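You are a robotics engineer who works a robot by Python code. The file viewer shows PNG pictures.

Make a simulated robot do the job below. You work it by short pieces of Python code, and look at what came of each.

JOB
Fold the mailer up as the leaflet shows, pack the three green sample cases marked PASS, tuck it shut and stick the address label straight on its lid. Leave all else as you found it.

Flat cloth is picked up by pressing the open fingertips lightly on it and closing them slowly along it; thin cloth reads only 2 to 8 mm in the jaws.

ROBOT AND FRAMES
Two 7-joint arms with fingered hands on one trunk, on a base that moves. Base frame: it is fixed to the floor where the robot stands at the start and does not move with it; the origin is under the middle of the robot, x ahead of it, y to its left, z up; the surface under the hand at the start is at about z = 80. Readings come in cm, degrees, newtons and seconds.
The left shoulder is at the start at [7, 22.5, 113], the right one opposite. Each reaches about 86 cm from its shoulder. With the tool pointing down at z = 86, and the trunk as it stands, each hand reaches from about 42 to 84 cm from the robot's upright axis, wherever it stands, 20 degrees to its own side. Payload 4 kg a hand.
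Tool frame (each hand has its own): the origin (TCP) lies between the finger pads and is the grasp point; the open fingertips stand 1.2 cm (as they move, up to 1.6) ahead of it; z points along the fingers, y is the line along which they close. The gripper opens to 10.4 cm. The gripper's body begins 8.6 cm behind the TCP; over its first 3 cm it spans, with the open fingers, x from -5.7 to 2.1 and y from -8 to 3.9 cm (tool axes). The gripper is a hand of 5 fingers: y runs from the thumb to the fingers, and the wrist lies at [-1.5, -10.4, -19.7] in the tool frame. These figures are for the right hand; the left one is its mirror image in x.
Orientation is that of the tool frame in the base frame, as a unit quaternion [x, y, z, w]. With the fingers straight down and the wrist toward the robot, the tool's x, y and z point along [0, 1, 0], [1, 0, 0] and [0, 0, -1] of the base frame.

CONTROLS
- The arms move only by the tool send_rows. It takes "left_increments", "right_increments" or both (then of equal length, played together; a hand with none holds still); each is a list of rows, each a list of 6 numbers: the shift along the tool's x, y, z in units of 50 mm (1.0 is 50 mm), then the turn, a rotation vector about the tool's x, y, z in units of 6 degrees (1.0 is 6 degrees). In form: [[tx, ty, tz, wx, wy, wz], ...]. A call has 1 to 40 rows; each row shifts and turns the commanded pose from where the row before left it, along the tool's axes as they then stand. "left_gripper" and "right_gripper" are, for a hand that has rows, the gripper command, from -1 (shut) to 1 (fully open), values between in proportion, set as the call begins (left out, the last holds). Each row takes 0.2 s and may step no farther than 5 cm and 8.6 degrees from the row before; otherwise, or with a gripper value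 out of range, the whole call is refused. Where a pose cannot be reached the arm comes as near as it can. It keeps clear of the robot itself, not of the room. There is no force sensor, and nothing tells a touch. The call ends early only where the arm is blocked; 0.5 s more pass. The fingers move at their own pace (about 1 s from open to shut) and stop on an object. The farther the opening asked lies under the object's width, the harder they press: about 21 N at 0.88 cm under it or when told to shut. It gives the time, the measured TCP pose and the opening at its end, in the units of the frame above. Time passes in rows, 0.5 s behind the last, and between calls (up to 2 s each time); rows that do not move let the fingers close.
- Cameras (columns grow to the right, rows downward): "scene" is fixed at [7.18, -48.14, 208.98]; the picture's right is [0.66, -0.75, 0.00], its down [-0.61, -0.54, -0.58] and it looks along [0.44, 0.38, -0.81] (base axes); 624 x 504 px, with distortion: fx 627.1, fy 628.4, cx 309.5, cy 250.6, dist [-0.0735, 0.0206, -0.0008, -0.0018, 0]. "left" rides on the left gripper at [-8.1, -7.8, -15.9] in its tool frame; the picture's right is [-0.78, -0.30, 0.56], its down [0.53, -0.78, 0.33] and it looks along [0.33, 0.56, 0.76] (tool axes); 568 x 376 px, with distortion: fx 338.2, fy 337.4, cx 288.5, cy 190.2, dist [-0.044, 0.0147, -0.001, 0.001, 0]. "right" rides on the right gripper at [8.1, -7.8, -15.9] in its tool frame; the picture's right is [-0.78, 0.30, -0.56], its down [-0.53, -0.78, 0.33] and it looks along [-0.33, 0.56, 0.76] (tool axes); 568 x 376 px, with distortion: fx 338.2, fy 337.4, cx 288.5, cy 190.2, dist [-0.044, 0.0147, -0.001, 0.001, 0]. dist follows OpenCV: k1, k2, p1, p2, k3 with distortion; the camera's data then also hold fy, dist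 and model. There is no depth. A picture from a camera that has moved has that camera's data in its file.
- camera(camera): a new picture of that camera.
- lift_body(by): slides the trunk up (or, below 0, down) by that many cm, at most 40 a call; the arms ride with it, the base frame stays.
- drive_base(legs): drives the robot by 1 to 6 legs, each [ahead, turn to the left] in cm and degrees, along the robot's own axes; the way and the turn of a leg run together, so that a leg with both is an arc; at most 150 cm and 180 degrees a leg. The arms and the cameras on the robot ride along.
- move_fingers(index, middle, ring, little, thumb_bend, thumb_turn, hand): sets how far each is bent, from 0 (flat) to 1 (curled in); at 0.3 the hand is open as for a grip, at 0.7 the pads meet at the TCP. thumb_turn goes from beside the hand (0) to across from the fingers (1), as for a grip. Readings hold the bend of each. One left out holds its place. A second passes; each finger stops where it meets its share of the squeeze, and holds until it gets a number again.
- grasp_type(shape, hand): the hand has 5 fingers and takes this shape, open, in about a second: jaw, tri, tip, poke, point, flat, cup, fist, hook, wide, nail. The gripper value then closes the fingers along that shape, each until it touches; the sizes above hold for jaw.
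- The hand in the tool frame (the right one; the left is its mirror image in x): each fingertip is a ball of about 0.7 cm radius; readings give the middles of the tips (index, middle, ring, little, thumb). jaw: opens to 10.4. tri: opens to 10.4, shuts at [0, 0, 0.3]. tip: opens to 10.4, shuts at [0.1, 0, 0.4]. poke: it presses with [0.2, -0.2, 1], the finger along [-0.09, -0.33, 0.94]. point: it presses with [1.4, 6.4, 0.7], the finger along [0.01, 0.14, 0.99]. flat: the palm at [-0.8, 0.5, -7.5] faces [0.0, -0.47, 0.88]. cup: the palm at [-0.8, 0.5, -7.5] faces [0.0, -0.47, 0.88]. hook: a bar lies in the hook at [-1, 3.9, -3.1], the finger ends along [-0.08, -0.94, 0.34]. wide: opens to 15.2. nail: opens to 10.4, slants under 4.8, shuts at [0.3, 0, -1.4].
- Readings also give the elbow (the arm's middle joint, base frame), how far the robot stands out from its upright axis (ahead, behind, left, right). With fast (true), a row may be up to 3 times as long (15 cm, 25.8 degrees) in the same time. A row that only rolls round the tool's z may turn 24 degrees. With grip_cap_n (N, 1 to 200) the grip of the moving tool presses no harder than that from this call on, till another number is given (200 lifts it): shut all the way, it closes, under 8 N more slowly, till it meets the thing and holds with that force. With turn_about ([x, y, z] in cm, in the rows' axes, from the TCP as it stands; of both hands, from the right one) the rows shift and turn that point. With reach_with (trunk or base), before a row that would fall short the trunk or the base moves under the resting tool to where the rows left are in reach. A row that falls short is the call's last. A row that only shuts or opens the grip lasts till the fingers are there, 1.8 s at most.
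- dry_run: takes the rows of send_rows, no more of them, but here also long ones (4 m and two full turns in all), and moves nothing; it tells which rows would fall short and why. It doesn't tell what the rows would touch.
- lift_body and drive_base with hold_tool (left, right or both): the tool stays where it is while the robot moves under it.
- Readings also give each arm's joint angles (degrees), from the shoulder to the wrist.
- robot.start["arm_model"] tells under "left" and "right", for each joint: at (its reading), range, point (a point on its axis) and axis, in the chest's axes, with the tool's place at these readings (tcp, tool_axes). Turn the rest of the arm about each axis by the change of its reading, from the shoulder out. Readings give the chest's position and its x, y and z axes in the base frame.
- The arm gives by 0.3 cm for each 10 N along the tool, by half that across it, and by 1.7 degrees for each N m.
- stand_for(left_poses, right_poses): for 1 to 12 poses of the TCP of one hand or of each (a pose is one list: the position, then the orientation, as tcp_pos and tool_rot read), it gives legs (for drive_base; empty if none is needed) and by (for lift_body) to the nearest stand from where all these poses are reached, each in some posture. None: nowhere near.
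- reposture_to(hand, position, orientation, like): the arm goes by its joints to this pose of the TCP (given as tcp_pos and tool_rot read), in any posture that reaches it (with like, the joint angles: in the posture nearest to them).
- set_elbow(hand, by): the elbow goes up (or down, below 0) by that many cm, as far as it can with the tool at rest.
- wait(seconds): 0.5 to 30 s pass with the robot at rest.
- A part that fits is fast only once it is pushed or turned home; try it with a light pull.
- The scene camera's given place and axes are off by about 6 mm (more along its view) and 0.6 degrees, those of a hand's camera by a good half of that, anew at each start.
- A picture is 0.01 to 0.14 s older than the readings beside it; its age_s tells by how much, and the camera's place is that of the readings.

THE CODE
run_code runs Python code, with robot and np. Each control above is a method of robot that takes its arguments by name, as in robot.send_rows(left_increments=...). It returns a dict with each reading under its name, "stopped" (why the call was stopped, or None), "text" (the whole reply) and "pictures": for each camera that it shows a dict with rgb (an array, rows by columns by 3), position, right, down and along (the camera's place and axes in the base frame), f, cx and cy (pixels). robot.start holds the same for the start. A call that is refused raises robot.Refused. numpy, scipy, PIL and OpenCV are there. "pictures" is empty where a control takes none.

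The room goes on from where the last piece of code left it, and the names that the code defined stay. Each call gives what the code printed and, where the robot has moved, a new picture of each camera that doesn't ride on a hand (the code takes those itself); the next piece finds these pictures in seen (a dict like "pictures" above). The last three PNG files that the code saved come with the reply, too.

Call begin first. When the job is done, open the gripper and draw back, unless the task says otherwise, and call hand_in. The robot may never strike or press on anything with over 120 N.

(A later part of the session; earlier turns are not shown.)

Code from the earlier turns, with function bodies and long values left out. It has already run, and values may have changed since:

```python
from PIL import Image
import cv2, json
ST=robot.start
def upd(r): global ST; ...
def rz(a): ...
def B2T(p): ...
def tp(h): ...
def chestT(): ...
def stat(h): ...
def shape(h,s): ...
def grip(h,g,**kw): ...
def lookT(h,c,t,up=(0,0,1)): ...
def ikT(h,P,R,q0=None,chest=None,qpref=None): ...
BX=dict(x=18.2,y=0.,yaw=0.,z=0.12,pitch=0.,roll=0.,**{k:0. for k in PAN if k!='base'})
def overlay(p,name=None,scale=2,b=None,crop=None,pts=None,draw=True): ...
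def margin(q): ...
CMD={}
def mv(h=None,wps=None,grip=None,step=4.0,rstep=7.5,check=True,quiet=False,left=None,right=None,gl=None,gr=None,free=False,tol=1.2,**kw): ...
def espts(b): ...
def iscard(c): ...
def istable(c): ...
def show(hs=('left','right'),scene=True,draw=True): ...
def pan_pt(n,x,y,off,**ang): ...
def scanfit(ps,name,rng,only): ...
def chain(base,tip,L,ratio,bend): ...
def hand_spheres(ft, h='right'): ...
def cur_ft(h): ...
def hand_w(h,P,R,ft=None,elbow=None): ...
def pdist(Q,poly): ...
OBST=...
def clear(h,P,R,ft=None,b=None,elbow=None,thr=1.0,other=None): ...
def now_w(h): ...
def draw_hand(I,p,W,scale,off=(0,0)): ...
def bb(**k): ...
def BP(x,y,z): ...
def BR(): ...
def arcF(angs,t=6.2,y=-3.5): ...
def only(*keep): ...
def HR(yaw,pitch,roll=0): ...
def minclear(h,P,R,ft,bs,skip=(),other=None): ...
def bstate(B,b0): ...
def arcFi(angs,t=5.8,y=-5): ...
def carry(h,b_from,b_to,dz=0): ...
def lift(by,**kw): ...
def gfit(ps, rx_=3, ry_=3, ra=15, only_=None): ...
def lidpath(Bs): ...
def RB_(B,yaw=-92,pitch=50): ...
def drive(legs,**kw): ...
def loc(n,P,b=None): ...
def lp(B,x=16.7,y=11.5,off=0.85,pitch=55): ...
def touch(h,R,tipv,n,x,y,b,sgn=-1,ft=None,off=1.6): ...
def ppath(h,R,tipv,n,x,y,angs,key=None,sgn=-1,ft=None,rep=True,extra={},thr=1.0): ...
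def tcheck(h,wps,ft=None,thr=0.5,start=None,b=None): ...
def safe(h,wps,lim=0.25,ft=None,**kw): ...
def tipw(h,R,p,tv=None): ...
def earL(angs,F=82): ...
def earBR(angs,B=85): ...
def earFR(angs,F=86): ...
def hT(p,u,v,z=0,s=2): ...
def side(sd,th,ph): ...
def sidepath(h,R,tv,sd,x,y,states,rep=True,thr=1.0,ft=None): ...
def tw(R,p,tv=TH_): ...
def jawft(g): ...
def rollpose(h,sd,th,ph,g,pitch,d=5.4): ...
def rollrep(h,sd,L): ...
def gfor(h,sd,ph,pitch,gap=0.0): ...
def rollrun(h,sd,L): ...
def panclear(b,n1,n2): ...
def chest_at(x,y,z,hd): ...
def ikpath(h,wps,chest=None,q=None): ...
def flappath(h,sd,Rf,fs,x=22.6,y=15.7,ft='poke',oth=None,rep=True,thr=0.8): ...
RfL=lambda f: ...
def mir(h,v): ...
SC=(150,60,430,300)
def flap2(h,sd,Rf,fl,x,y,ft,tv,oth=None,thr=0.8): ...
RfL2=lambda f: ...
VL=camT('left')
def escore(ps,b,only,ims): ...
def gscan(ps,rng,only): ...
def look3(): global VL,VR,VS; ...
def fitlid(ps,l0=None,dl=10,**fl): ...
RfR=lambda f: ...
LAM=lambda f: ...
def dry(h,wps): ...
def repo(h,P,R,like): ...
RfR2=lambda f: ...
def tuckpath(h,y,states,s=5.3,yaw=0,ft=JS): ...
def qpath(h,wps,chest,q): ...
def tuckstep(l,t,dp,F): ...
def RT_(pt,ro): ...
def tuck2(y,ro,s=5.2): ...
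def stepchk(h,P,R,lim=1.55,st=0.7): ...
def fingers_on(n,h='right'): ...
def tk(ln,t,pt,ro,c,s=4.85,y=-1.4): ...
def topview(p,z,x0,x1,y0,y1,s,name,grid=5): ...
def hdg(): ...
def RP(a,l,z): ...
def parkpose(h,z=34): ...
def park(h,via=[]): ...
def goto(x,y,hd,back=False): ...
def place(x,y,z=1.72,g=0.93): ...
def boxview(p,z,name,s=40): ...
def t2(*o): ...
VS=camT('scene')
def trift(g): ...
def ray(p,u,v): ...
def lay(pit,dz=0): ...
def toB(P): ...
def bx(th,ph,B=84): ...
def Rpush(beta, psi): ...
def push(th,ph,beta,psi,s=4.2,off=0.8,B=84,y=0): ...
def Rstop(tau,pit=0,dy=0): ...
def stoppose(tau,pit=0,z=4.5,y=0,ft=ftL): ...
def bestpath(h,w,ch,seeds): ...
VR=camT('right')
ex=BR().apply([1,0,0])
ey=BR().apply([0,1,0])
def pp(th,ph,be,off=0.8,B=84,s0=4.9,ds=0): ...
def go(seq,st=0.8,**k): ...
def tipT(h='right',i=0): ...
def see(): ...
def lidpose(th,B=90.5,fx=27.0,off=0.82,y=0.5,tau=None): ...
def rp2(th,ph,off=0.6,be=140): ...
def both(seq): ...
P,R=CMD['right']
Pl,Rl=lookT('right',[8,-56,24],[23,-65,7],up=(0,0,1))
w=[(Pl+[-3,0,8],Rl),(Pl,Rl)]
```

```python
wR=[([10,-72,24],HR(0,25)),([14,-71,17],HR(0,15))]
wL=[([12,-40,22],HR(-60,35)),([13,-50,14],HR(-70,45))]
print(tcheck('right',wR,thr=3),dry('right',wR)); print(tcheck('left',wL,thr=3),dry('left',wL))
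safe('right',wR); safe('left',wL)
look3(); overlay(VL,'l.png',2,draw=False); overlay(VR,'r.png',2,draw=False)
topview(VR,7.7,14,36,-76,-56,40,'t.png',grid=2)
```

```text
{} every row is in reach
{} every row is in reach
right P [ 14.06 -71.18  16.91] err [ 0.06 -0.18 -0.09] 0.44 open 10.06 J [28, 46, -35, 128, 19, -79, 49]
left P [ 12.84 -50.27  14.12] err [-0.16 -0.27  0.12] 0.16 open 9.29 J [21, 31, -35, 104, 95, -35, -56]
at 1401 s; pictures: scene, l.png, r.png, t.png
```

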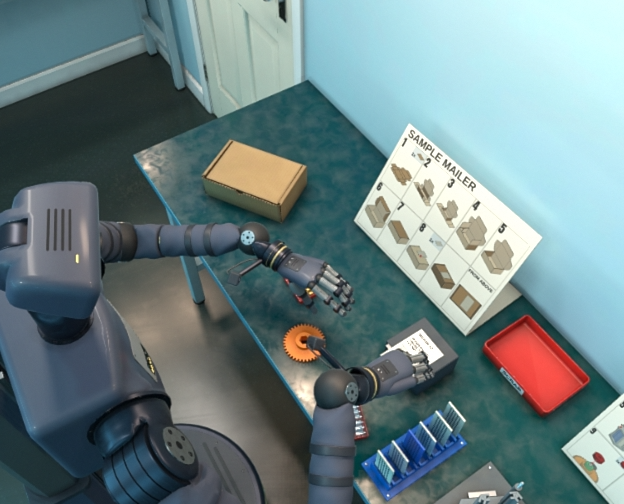

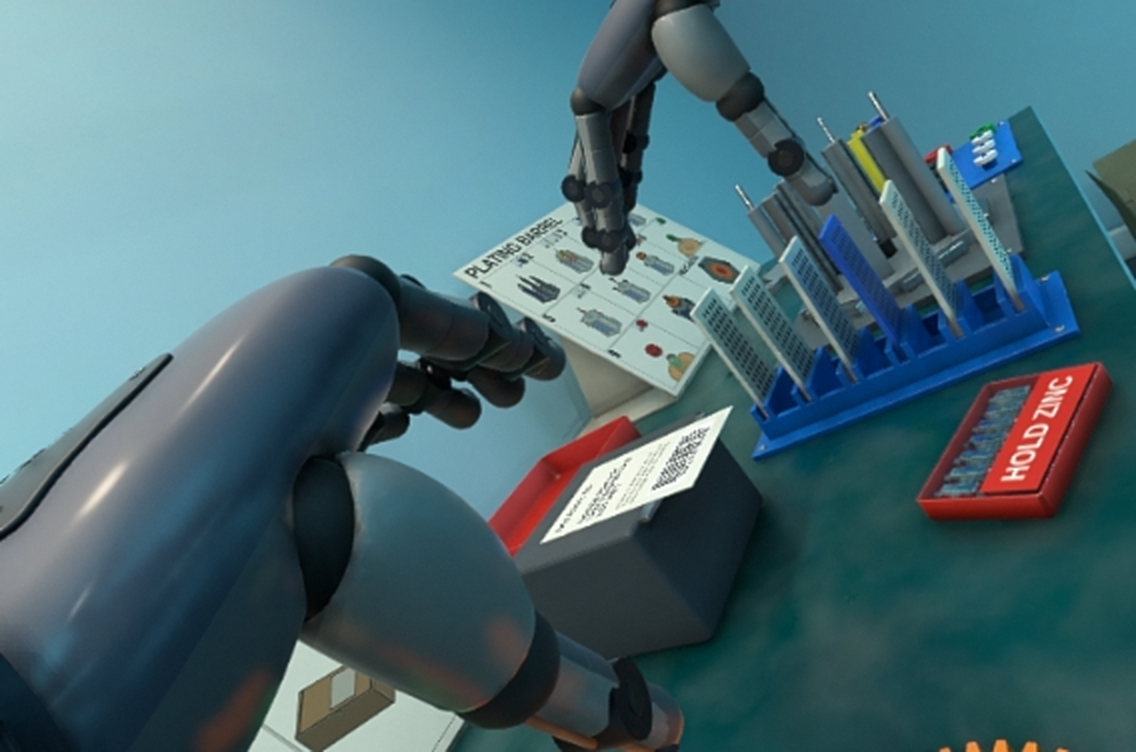

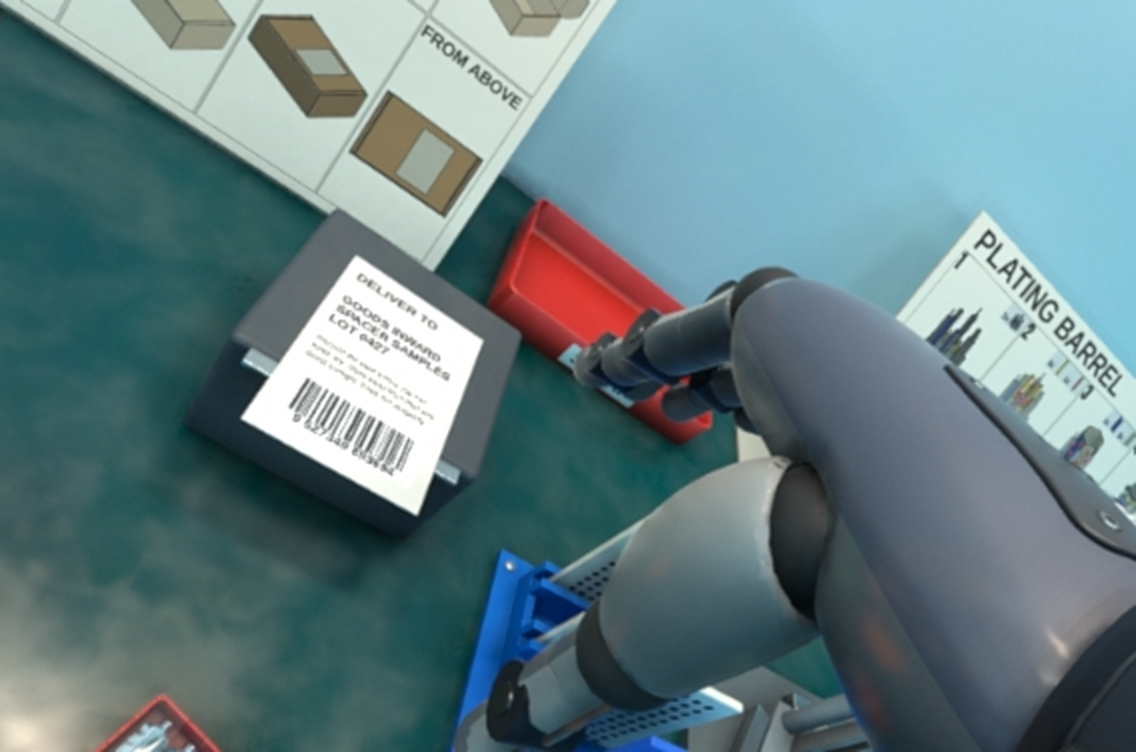

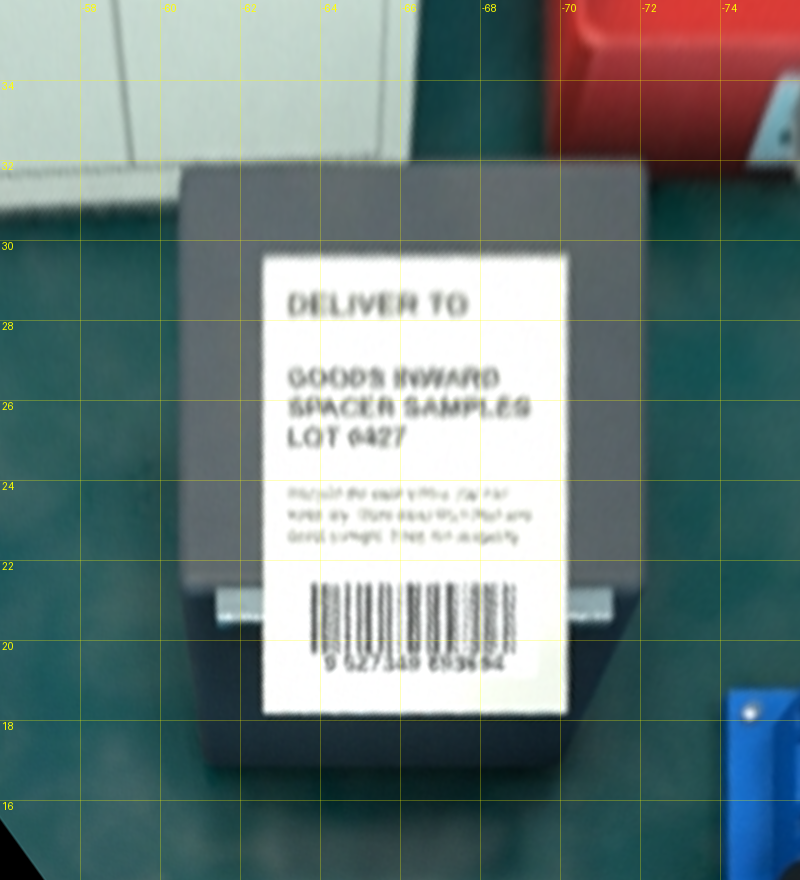

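```python
for n,(a,b_) in {'near left':((241,419),(693,487)),'near right':((417,517),(733,405)),'far left':((356,255),(540,544)),'far right':((485,340),(592,470))}.items():
    print(n,t2((VR,*a,2),(VL,*b_,2)))
print('bar left near',t2((VR,241,363,2),(VL,652,521,2)))
print('disp top near left',t2((VR,230,336,2),(VL,634,534,2)))
Image.fromarray(VL['rgb']).crop((255,180,395,300)).resize((1120,960),Image.LANCZOS).save('z.png')
Image.fromarray(VR['rgb']).crop((110,0,270,120)).resize((1120,840),Image.LANCZOS).save('z2.png')
```

```text
near left (array([ 18.31, -62.61,   7.48]), [0.0, 0.0])
near right (array([ 18.22, -70.21,   7.6 ]), [0.03, 0.03])
far left (array([ 29.74, -62.57,   7.57]), [0.01, 0.01])
far right (array([ 29.96, -70.29,   7.53]), [0.04, 0.04])
bar left near (array([ 20.73, -61.42,   7.16]), [0.05, 0.05])
disp top near left (array([ 21.41, -60.52,   7.33]), [0.1, 0.1])
at 1401 s; pictures: z.png, z2.png
```

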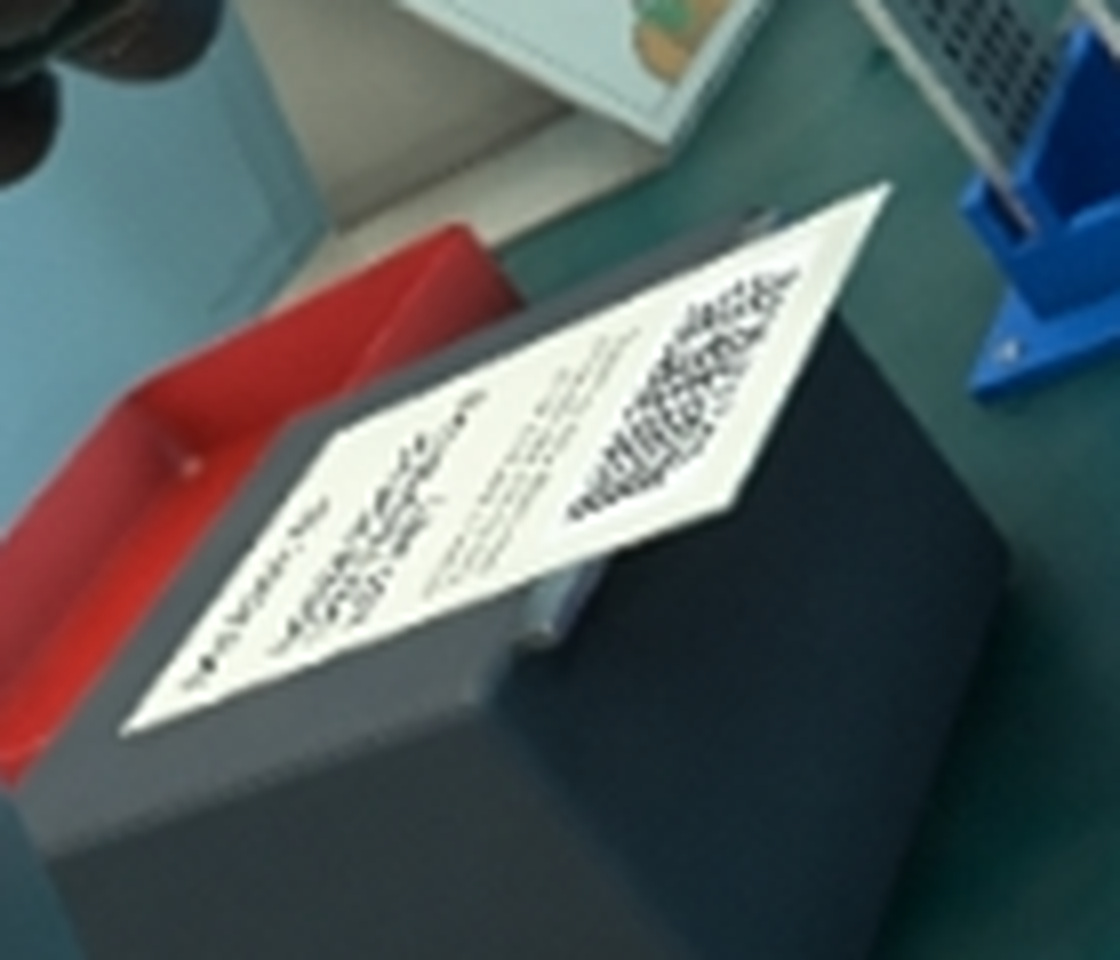

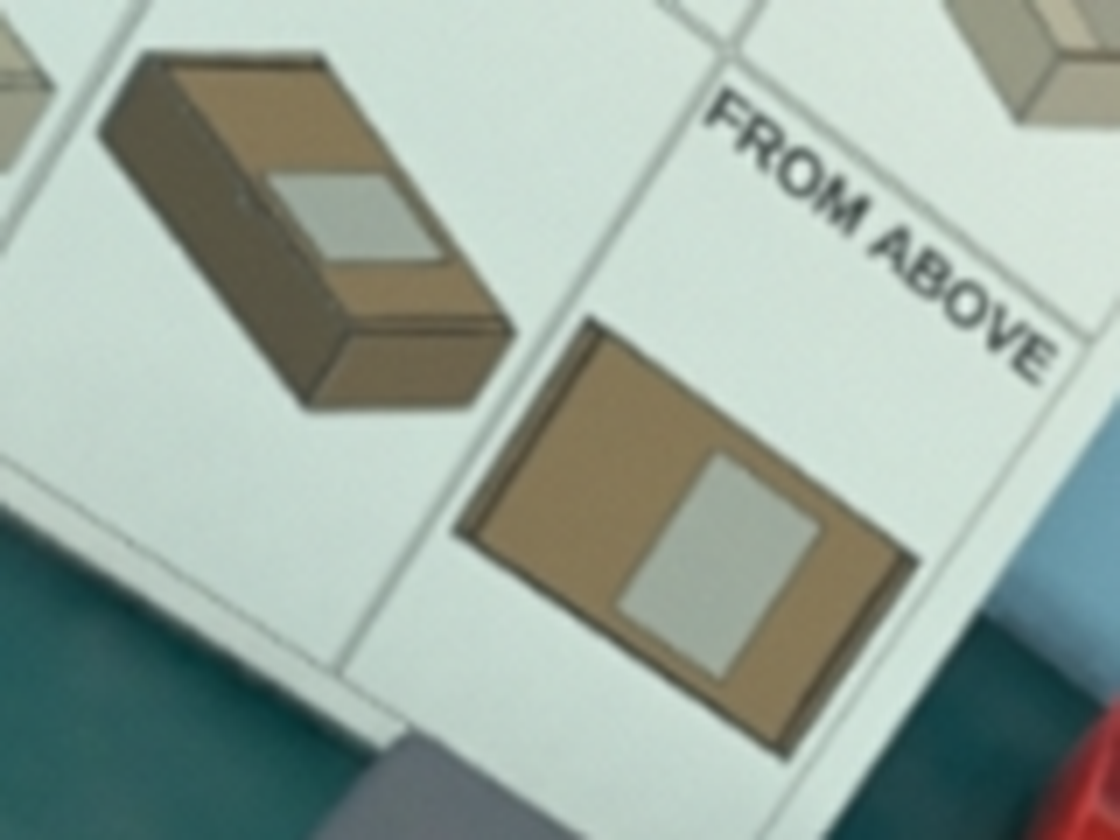

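```python
H=cv2.getPerspectiveTransform(np.float32([[588,316],[920,562],[787,760],[453,530]]),np.float32([[7.55,11.75],[7.55,-11.75],[-7.55,-11.75],[-7.55,11.75]]))
L=cv2.perspectiveTransform(np.float32([[[718,449],[824,525],[721,684],[614,606]]]),H)[0]; print(L.round(2),L.mean(0).round(2))
OBST['disp']=([21.35,-72.3,0],[32.3,-60.4,7.45]); OBST['bar']=([20.55,-71.4,6.8],[21.5,-61.3,7.45]); OBST['label']=([18.25,-70.25,7.5],[29.8,-62.6,7.56])
def RU(yaw,tilt): return HR(yaw,90-tilt)*rz(180)
seeds=[[20,30,-10,100,160,-20,30],[20,30,-10,100,-150,-20,-30],[20,30,0,100,0,20,170],[20,30,0,100,0,20,-170],[20,30,-10,100,90,-20,90],[20,30,-10,100,90,-20,-90],[20,30,-10,100,-90,-20,90],[20,30,-10,100,-90,-20,-90],[20,30,-10,100,90,20,90],[20,30,-10,100,-90,20,-90]]
def allik(h,P,R,c):
    out=[]
    for s in seeds:
        q,e1,e2=ikT(h,P,R,np.array(s,float),c)
        if e1<0.1 and e2<1: out.append((round(margin(q)),np.round(q).astype(int).tolist()))
    return sorted(out,reverse=True)
P=np.array([19.0,-66.4,7.53])
for R,n in ((RU(0,0),'palm up'),(HR(0,67),'thumb below')):
    print(n,clear('right',P,R,trift(-0.5),thr=2.5))
    for o in allik('right',P,R,chestT()): print('   ',o)
c2=chest_at(-32,-22,44,12)
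for R,n in ((RU(31,18),'palm up'),(HR(31,70),'thumb below')):
    P=BP(-4.6,-2.2,10.9); print(n,clear('right',P,R,trift(-1),thr=2.5))
    for o in allik('right',P,R,c2): print('   ',o)
```

```text
[[ 5.77  1.75]
 [ 5.86 -5.77]
 [-5.96 -5.88]
 [-5.76  1.85]] [-0.02 -2.01]
palm up {'midT/bar': 1.06, 'idxT/bar': 1.08, 'midT/disp': 1.27, 'mid/red2': 1.27, 'idxT/disp': 1.3, 'thbT/label': 1.3, 'midT/label': 1.32, 'idxT/label': 1.32, 'idx/red2': 1.53, 'palm/red2': 1.58, 'cam/rack': 1.67, 'rng/red2': 1.73, 'thbT/bar': 1.75, 'mid/table': 1.9, 'mid/disp': 2.15, 'thb/label': 2.21, 'thbT/disp': 2.24, 'rng/label': 2.25, 'idx/disp': 2.41, 'idx/label': 2.41, 'rngT/label': 2.48}
    (33, [39, 41, -75, 111, -4, -66, -102])
    (33, [38, 41, -73, 111, -4, -66, -103])
    (33, [37, 41, -72, 111, -4, -66, -104])
    (1, [-3, -22, 3, 111, -10, -54, 164])
    (1, [-3, -22, 3, 111, -10, -54, 164])
thumb below {'midT/label': 1.01, 'idxT/label': 1.02, 'midT/bar': 1.16, 'idxT/bar': 1.18, 'thbT/label': 1.25, 'flange/red2': 1.4, 'midT/disp': 1.48, 'idxT/disp': 1.5, 'wrist/red2': 1.54, 'wrist/table': 1.63, 'thbT/bar': 1.71, 'thb/label': 1.97, 'thbT/disp': 2.15, 'rng/label': 2.37, 'idx/label': 2.47, 'rngT/label': 2.5}
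    (49, [12, 34, -54, 95, -90, -53, 120])
    (44, [0, 21, -31, 95, 72, 35, -56])
    (29, [-7, 6, -14, 95, 38, 21, -35])
    (22, [-8, -1, -7, 95, 13, 18, -15])
    (20, [-8, -3, -5, 95, 4, 17, -7])
    (2, [-7, -21, 14, 95, 122, -27, -140])
palm up {'mid/F': 0.02, 'mid/lid': 0.37, 'mid/tuck': 0.37, 'idx/F': 0.76, 'midT/lid': 0.79, 'idx/lid': 1.05, 'idx/tuck': 1.05, 'idxT/lid': 1.25, 'midT/tuck': 1.36, 'rng/F': 1.58, 'idxT/tuck': 1.61, 'midT/F': 1.79, 'idxT/F': 1.92, 'rng/lid': 1.97, 'rng/tuck': 1.97}
    (38, [66, 15, -94, 102, 31, -74, -104])
    (38, [65, 15, -93, 102, 30, -75, -105])
    (38, [65, 15, -93, 102, 30, -75, -105])
    (20, [77, 13, -107, 102, -144, 68, 87])
    (20, [77, 13, -107, 102, -144, 68, 87])
    (20, [77, 13, -107, 102, -144, 68, 87])
    (2, [9, -19, -28, 102, 162, 84, 5])
    (2, [9, -19, -28, 102, 162, 84, 5])
thumb below {'thbT/lid': 1.98, 'thb/F': 2.15, 'thb/lid': 2.21, 'thb/tuck': 2.24, 'thbT/F': 2.28, 'thbT/tuck': 2.29}
    (41, [24, 18, -73, 88, -92, -54, 117])
    (34, [11, 11, -54, 88, 71, 39, -60])
    (25, [1, 2, -38, 88, 45, 27, -46])
    (22, [-1, -1, -34, 88, 36, 24, -39])
    (19, [-3, -4, -30, 88, 24, 22, -31])
at 1401 s; pictures: none, as the robot has not moved
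```

```python
safe('right',[([10,-68,24],HR(0,25))])
shape('right','tri'); upd(robot.wait(seconds=1.5)); grip('right',-0.45,grip_cap_n=10); upd(robot.wait(seconds=1.5)); print(cur_ft('right'))
Rq=HR(0,67); Pq=np.array([19.25,-66.42,7.65])
w=[([9,-66.4,20],HR(0,50)),([12,-66.4,14],Rq),(Pq+[-4,0,0.6],Rq,2)]
print(tcheck('right',w+[(Pq,Rq)],thr=2.5),dry('right',w+[(Pq,Rq)]))
```

```text
right P [  9.93 -67.95  24.07] err [-0.07  0.05  0.07] 0.22 open 10.06 J [30, 45, -36, 143, 11, -88, 54]
[[ 0.83  2.07  0.41]
 [-0.87  2.19  0.36]
 [-2.53 -0.69 -5.54]
 [-3.55 -0.83 -6.26]
 [ 0.04 -2.24  0.29]]
{'idxT/label': (1.14, 3, 1.0), 'thbT/label': (1.23, 3, 0.8), 'idxT/bar': (1.25, 3, 1.0), 'midT/label': (1.27, 3, 1.0), 'midT/bar': (1.38, 3, 1.0), 'wrist/red2': (1.4, 3, 1.0), 'idxT/disp': (1.45, 3, 1.0), 'flange/red2': (1.52, 3, 1.0), 'midT/disp': (1.57, 3, 1.0), 'thbT/bar': (1.6, 3, 1.0), 'wrist/table': (1.63, 3, 1.0), 'thb/label': (1.9, 3, 1.0), 'thbT/disp': (1.99, 3, 1.0), 'rng/label': (2.15, 3, 1.0), 'rngT/label': (2.21, 3, 1.0)} right hand would fall short: row 1, 2, 3 (row 1: joint 4 at its end (1 is at the shoulder); short by 0.5 cm and 3.0 degrees; another posture of the arm reaches the last pose; with reach_with the robot looks for a place from which the rows are in reach)
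at 1408 s; pictures: scene
```

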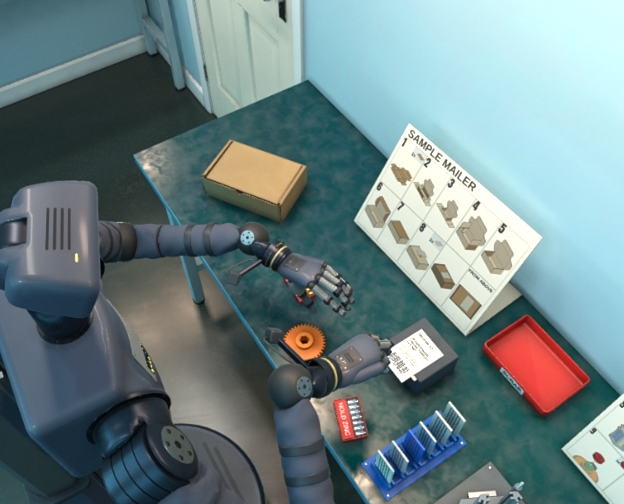

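```python
w=[([18,-66.4,22],HR(0,35)),([18,-66.4,17],HR(0,55)),([14.5,-66.4,13],Rq),(Pq+[-4,0,0.6],Rq,2)]
print(tcheck('right',w,thr=2.5),dry('right',w+[(Pq,Rq)]))
t=dry('right',w+[(Pq,Rq)])
if 'every row' in t:
    safe('right',w); print(B2T(ST['right_elbow']).round(1))
    look3(); overlay(VL,'l.png',2,draw=False,pts=[tipT('right',0),tipT('right',1),tipT('right',4)]); overlay(VR,'r.png',2,draw=False)
```

```text
{'idxT/label': (2.34, 3, 1.0), 'midT/label': (2.44, 3, 1.0)} every row is in reach
right P [ 15.23 -66.35   8.13] err [-0.02  0.07 -0.12] 0.14 open 2.92 J [1, 32, -44, 102, -96, -48, 118]
[-30.6 -87.3  13.3]
at 1410 s; pictures: scene, l.png, r.png
```

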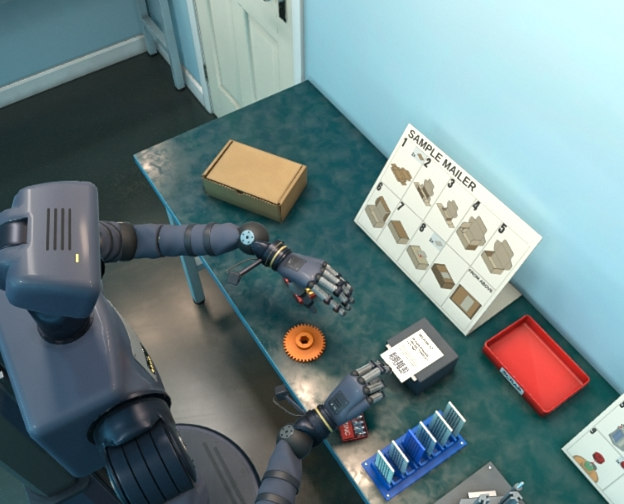

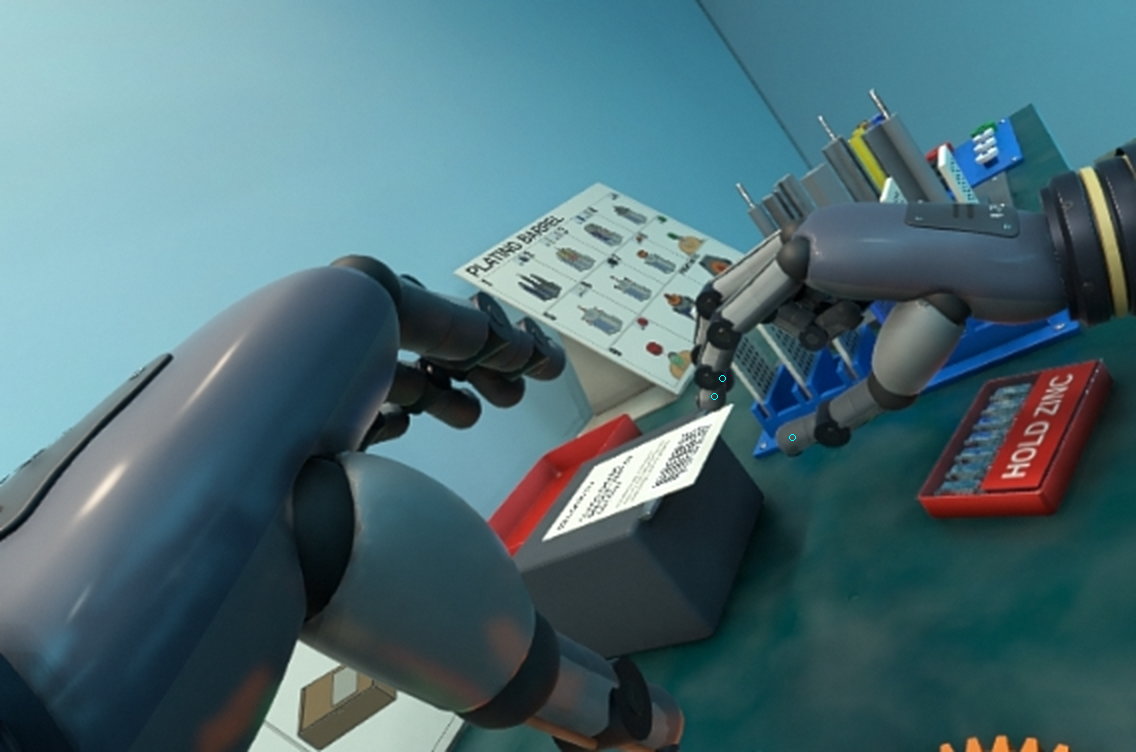

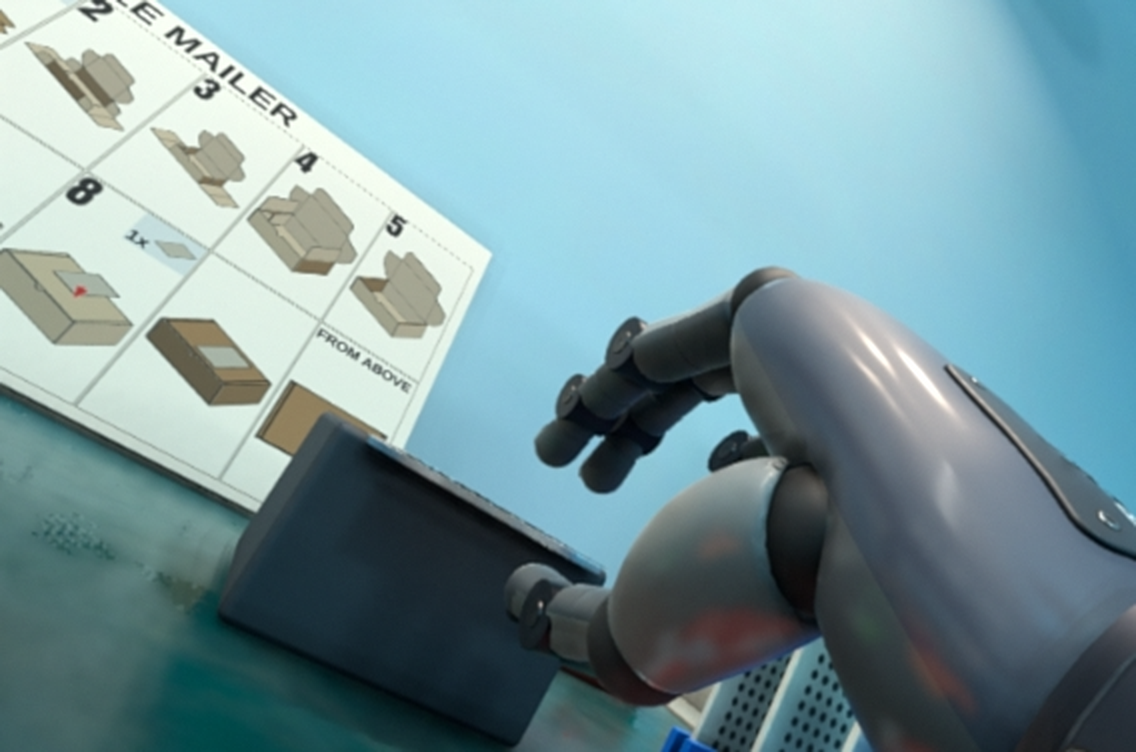

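```python
mv('right',[(Pq+[-2,0,0],Rq,1),(Pq,Rq,0.6)])
grip('right',-0.8); upd(robot.wait(seconds=1))
print([tipT('right',i).round(2) for i in (0,1,4)])
look3(); overlay(VL,'l.png',6,crop=(270,130,460,290),draw=False,pts=[tipT('right',0),tipT('right',1),tipT('right',4)]); overlay(VR,'r.png',5,crop=(160,170,380,340),draw=False,pts=[[18.27,-62.6,7.53],[18.27,-70.25,7.53]])
```

```text
right P [ 19.36 -66.5    7.63] err [ 0.11 -0.08 -0.02] 0.13 open 2.92 J [7, 29, -44, 94, -96, -45, 121]
[array([ 20.21, -65.58,   8.61]), array([ 20.16, -67.34,   8.69]), array([ 19.14, -66.43,   6.35])]
at 1414 s; pictures: scene, l.png, r.png
```

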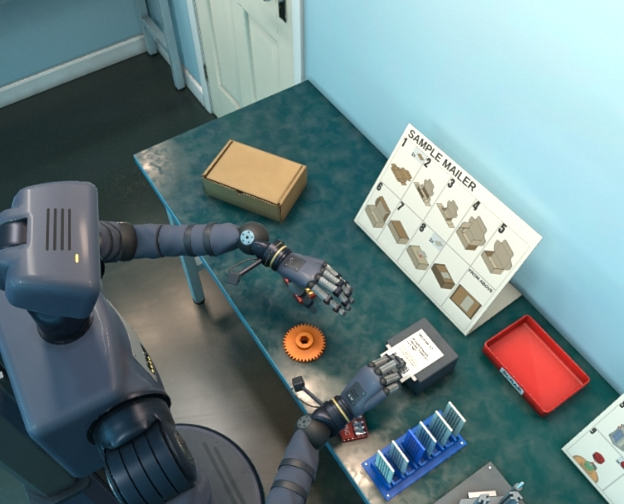

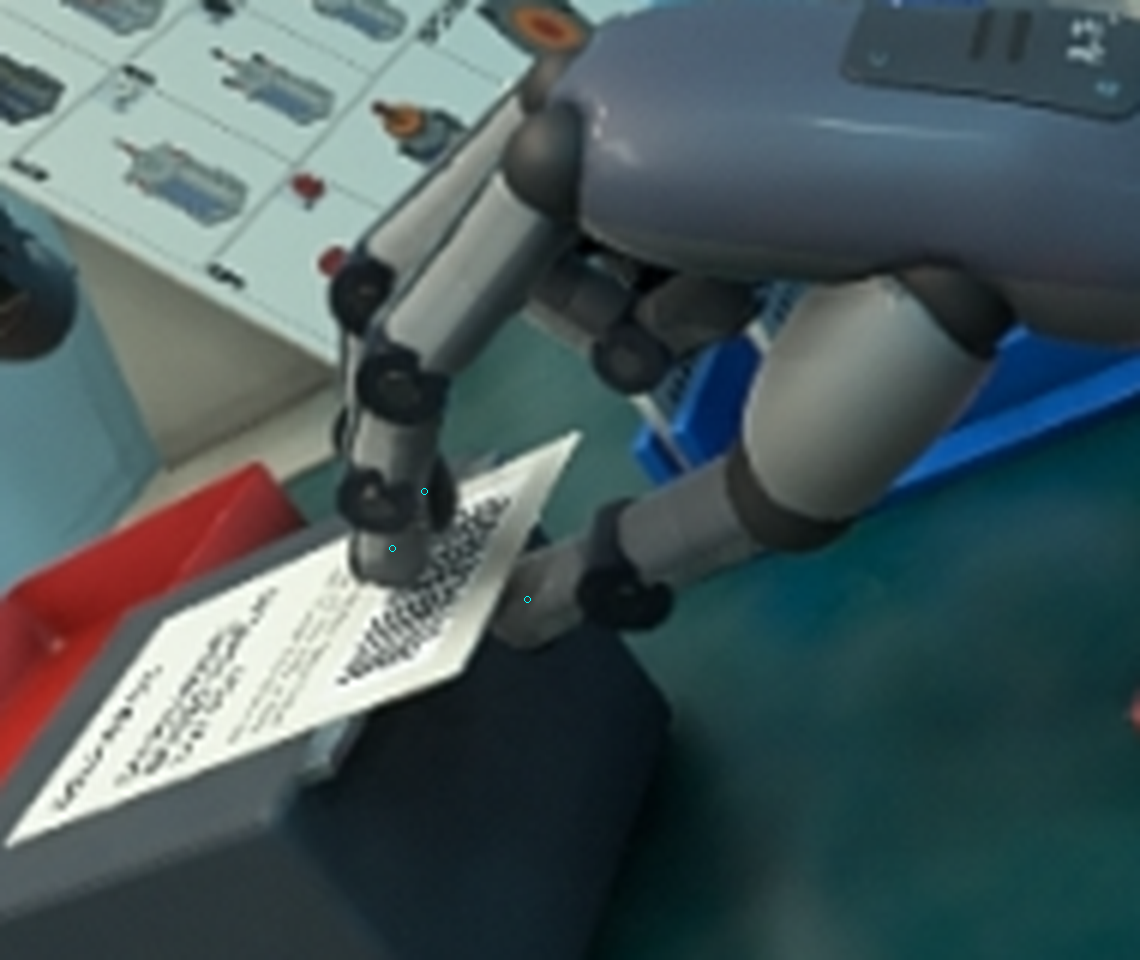

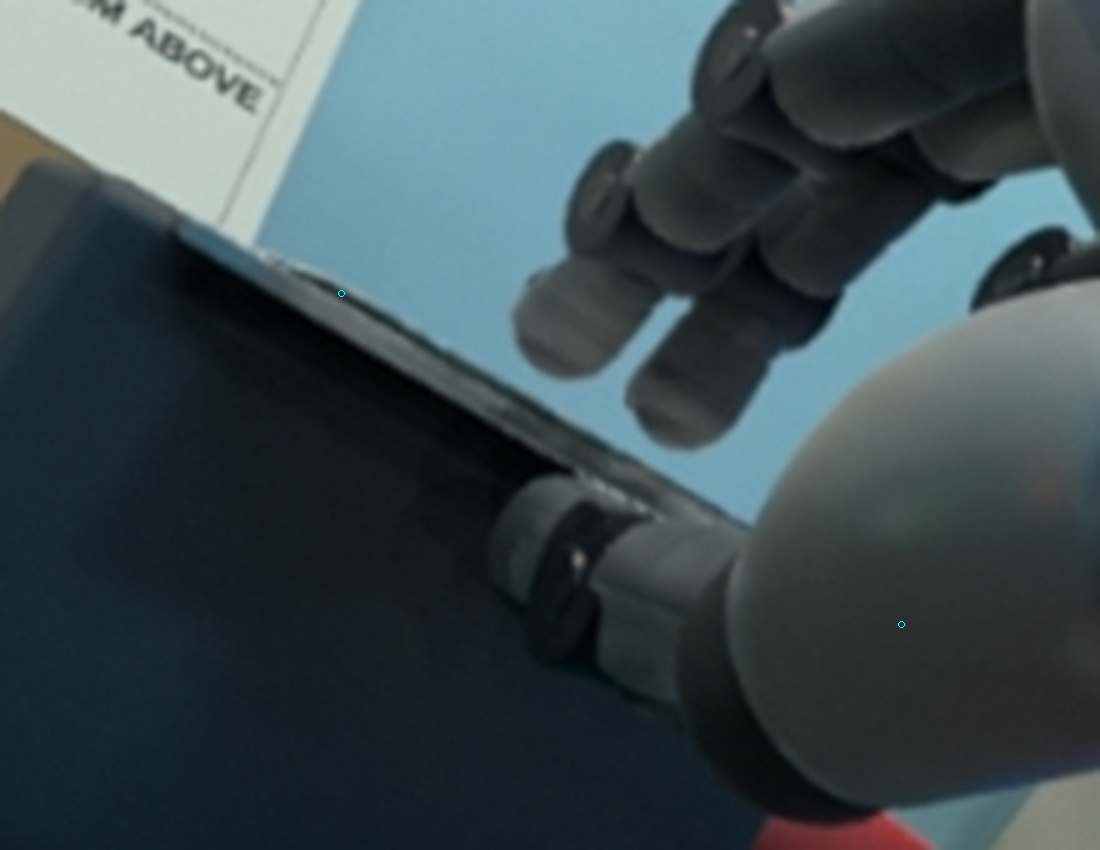

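```python
grip('right',-1,grip_cap_n=8); upd(robot.wait(seconds=1.5)); stat('right')
print([tipT('right',i).round(2) for i in (0,1,4)],cur_ft('right')[[0,1,4]])
look3(); overlay(VL,'l.png',6,crop=(250,130,440,290),draw=False); overlay(VR,'r.png',5,crop=(160,170,380,340),draw=False)
```

```text
right P [ 19.46 -66.51   7.69] open 0.06 bend [0.7, 0.7, 1.0, 1.0, 0.71, 1.0] J [7, 29, -44, 94, -96, -45, 121]
[array([ 20.09, -65.58,   8.04]), array([ 20.  , -67.41,   8.13]), array([ 19.33, -66.55,   6.97])] [[ 0.93  0.57  0.45]
 [-0.9   0.61  0.33]
 [-0.04 -0.71  0.16]]
at 1417 s; pictures: scene, l.png, r.png
```

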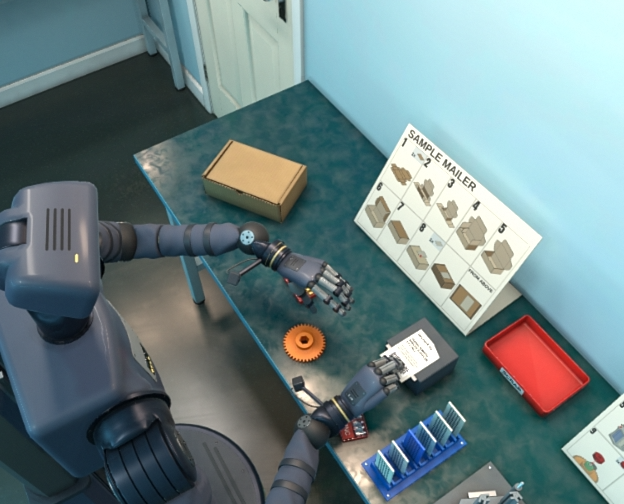

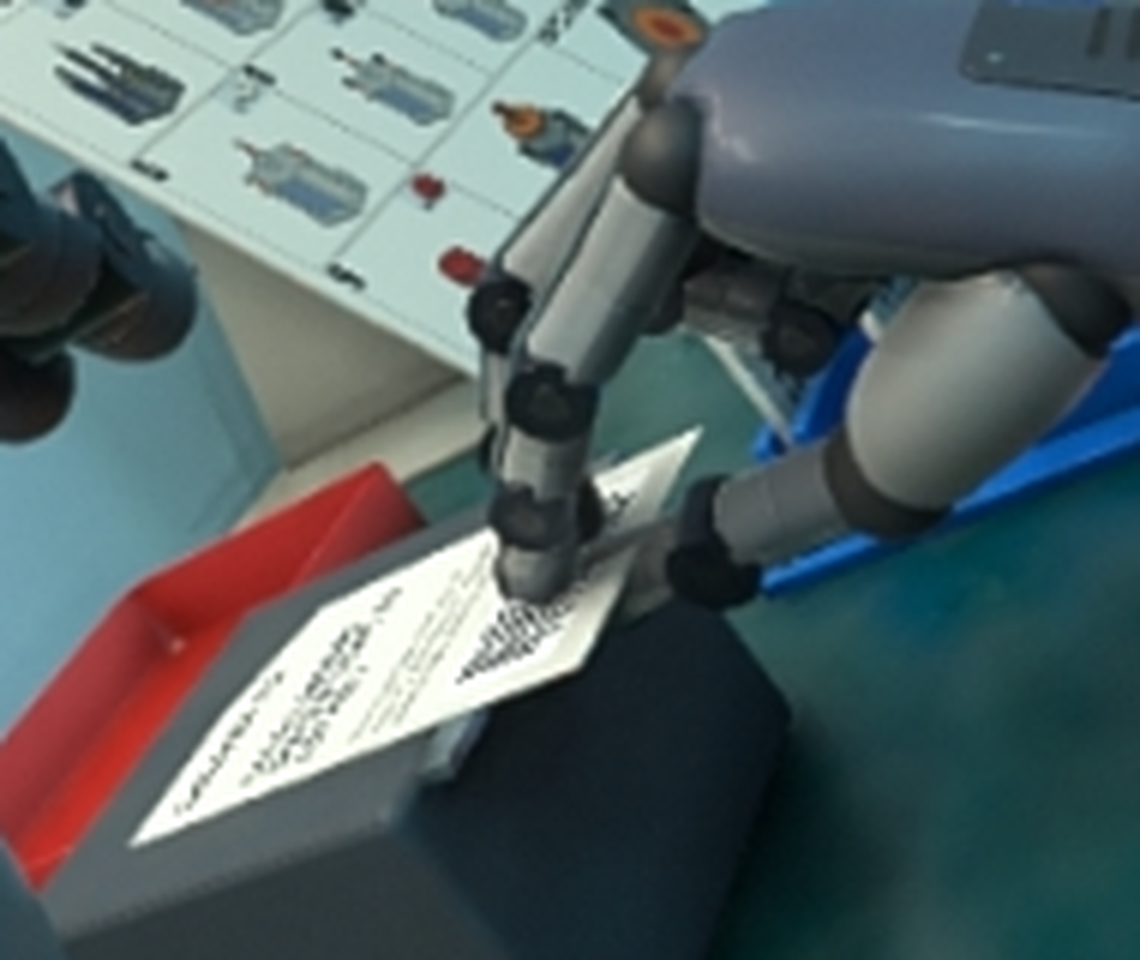

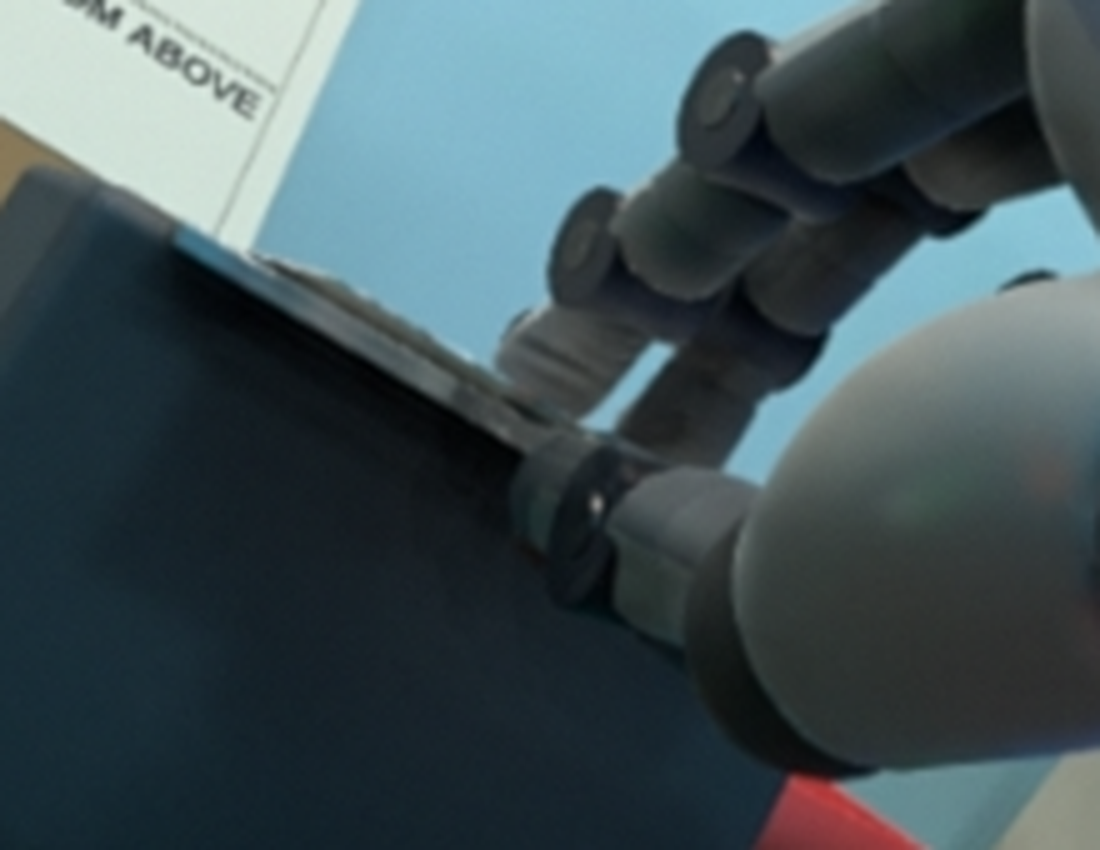

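```python
Image.fromarray(VS['rgb']).crop((370,305,470,405)).resize((900,900),Image.LANCZOS).save('s0.png')
mv('right',[(Pq+[-0.25,0,1.5],Rq,0.3)]); stat('right')
look3(); overlay(VL,'l.png',6,crop=(250,130,440,290),draw=False); overlay(VR,'r.png',4,crop=(120,150,400,360),draw=False)
```

```text
right P [ 19.11 -66.54   9.07] err [ 0.11 -0.12 -0.08] 0.22 open 0.07 J [6, 30, -43, 98, -94, -44, 117]
right P [ 19.11 -66.54   9.07] open 0.07 bend [0.7, 0.7, 1.0, 1.0, 0.71, 1.0] J [6, 30, -43, 98, -94, -44, 117]
at 1418 s; pictures: scene, s0.png, l.png, r.png
```

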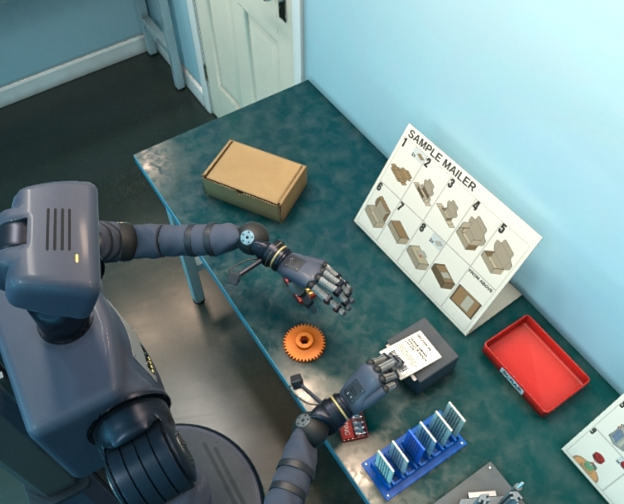

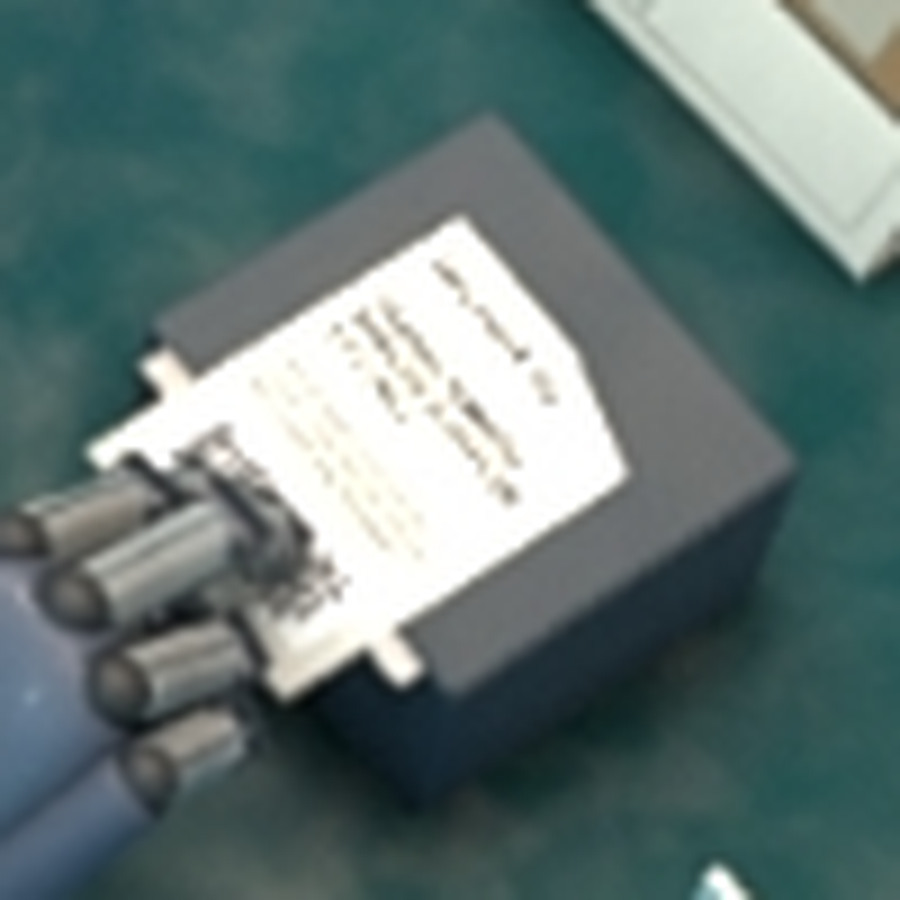

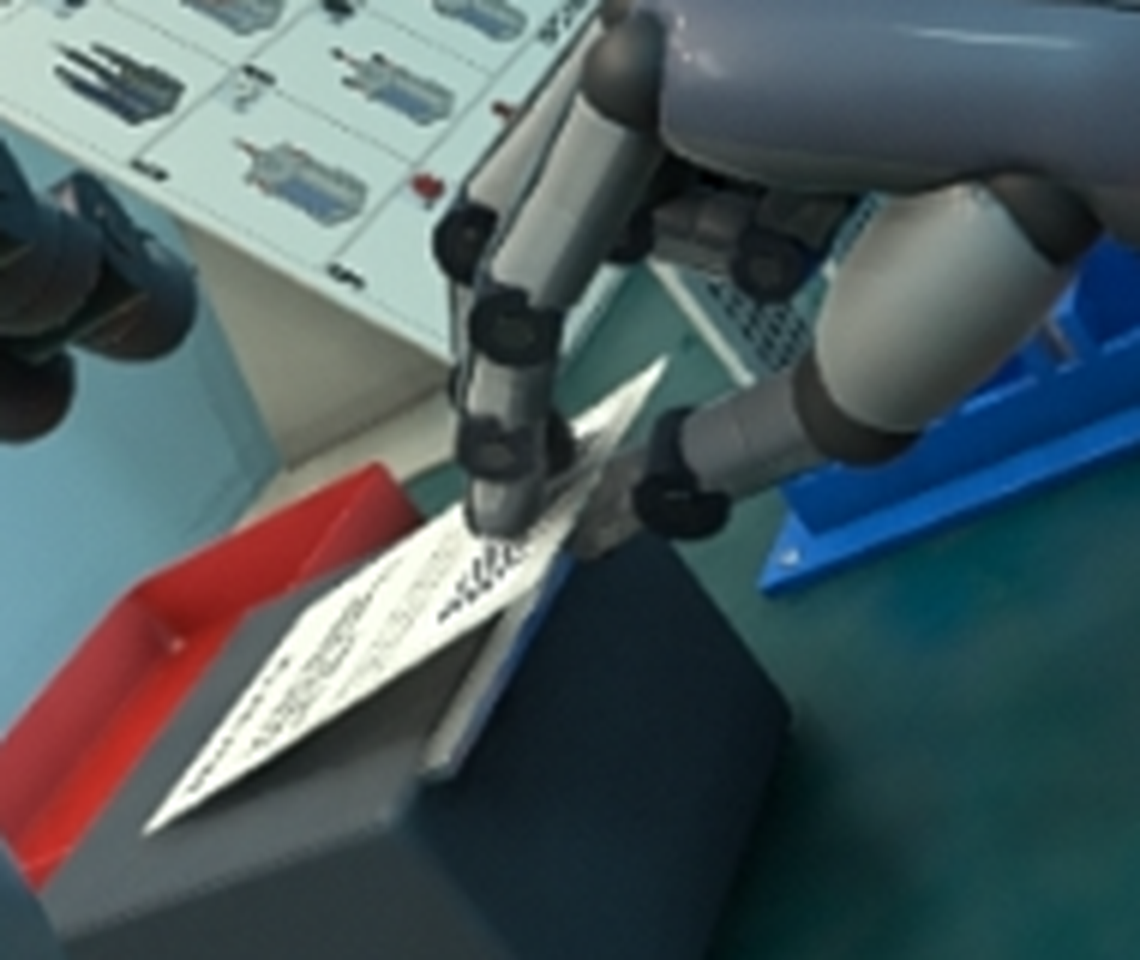

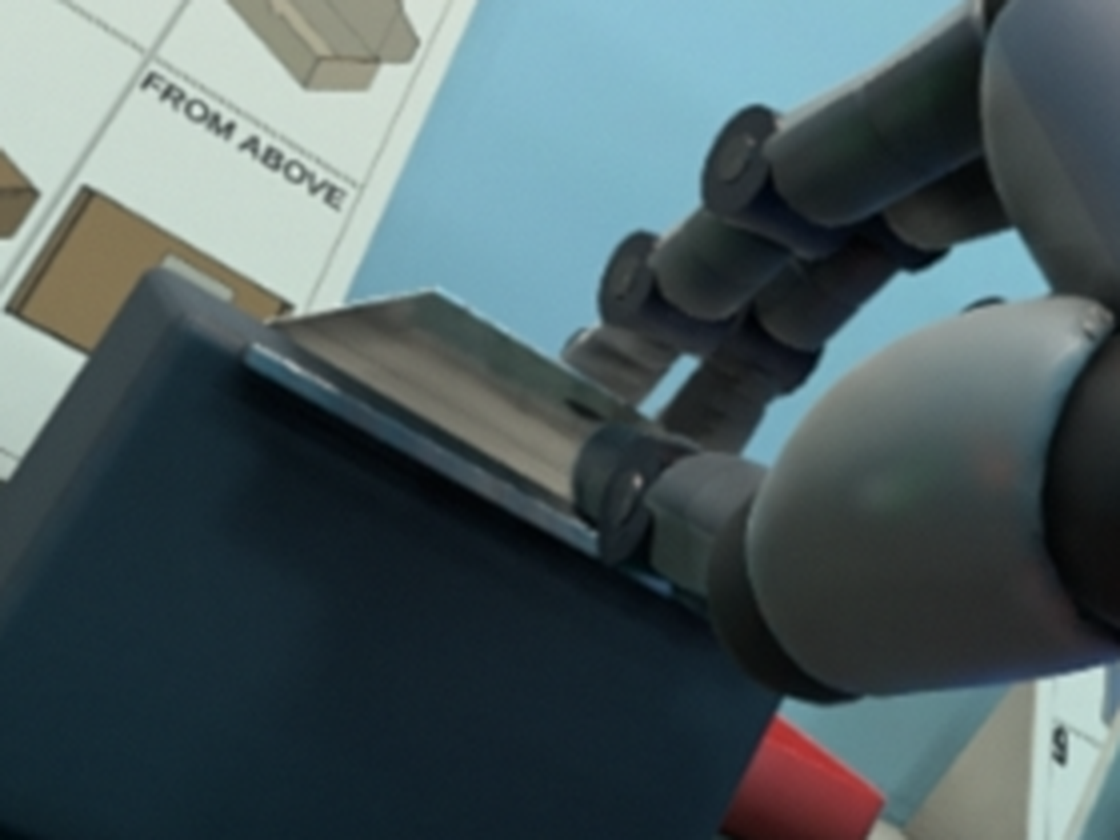

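```python
mv('right',[(Pq+[0.1,0,4],Rq,0.4),(Pq+[0.3,0,8],Rq,0.6)]); stat('right'); print(cur_ft('right')[[0,1,4]])
look3(); overlay(VL,'l.png',2,draw=False); overlay(VR,'r.png',2,draw=False)
Image.fromarray(VS['rgb']).crop((360,295,470,405)).resize((880,880),Image.LANCZOS).save('s0.png')
```

```text
right P [ 19.41 -66.44  15.74] err [-0.14 -0.02  0.09] 0.18 open 0.11 J [6, 30, -38, 109, -80, -40, 101]
right P [ 19.41 -66.44  15.74] open 0.11 bend [0.7, 0.7, 1.0, 1.0, 0.71, 1.0] J [6, 30, -38, 109, -80, -40, 101]
[[ 0.87  0.58  0.41]
 [-0.9   0.61  0.33]
 [ 0.08 -0.6   0.18]]
at 1422 s; pictures: scene, l.png, r.png, s0.png
```

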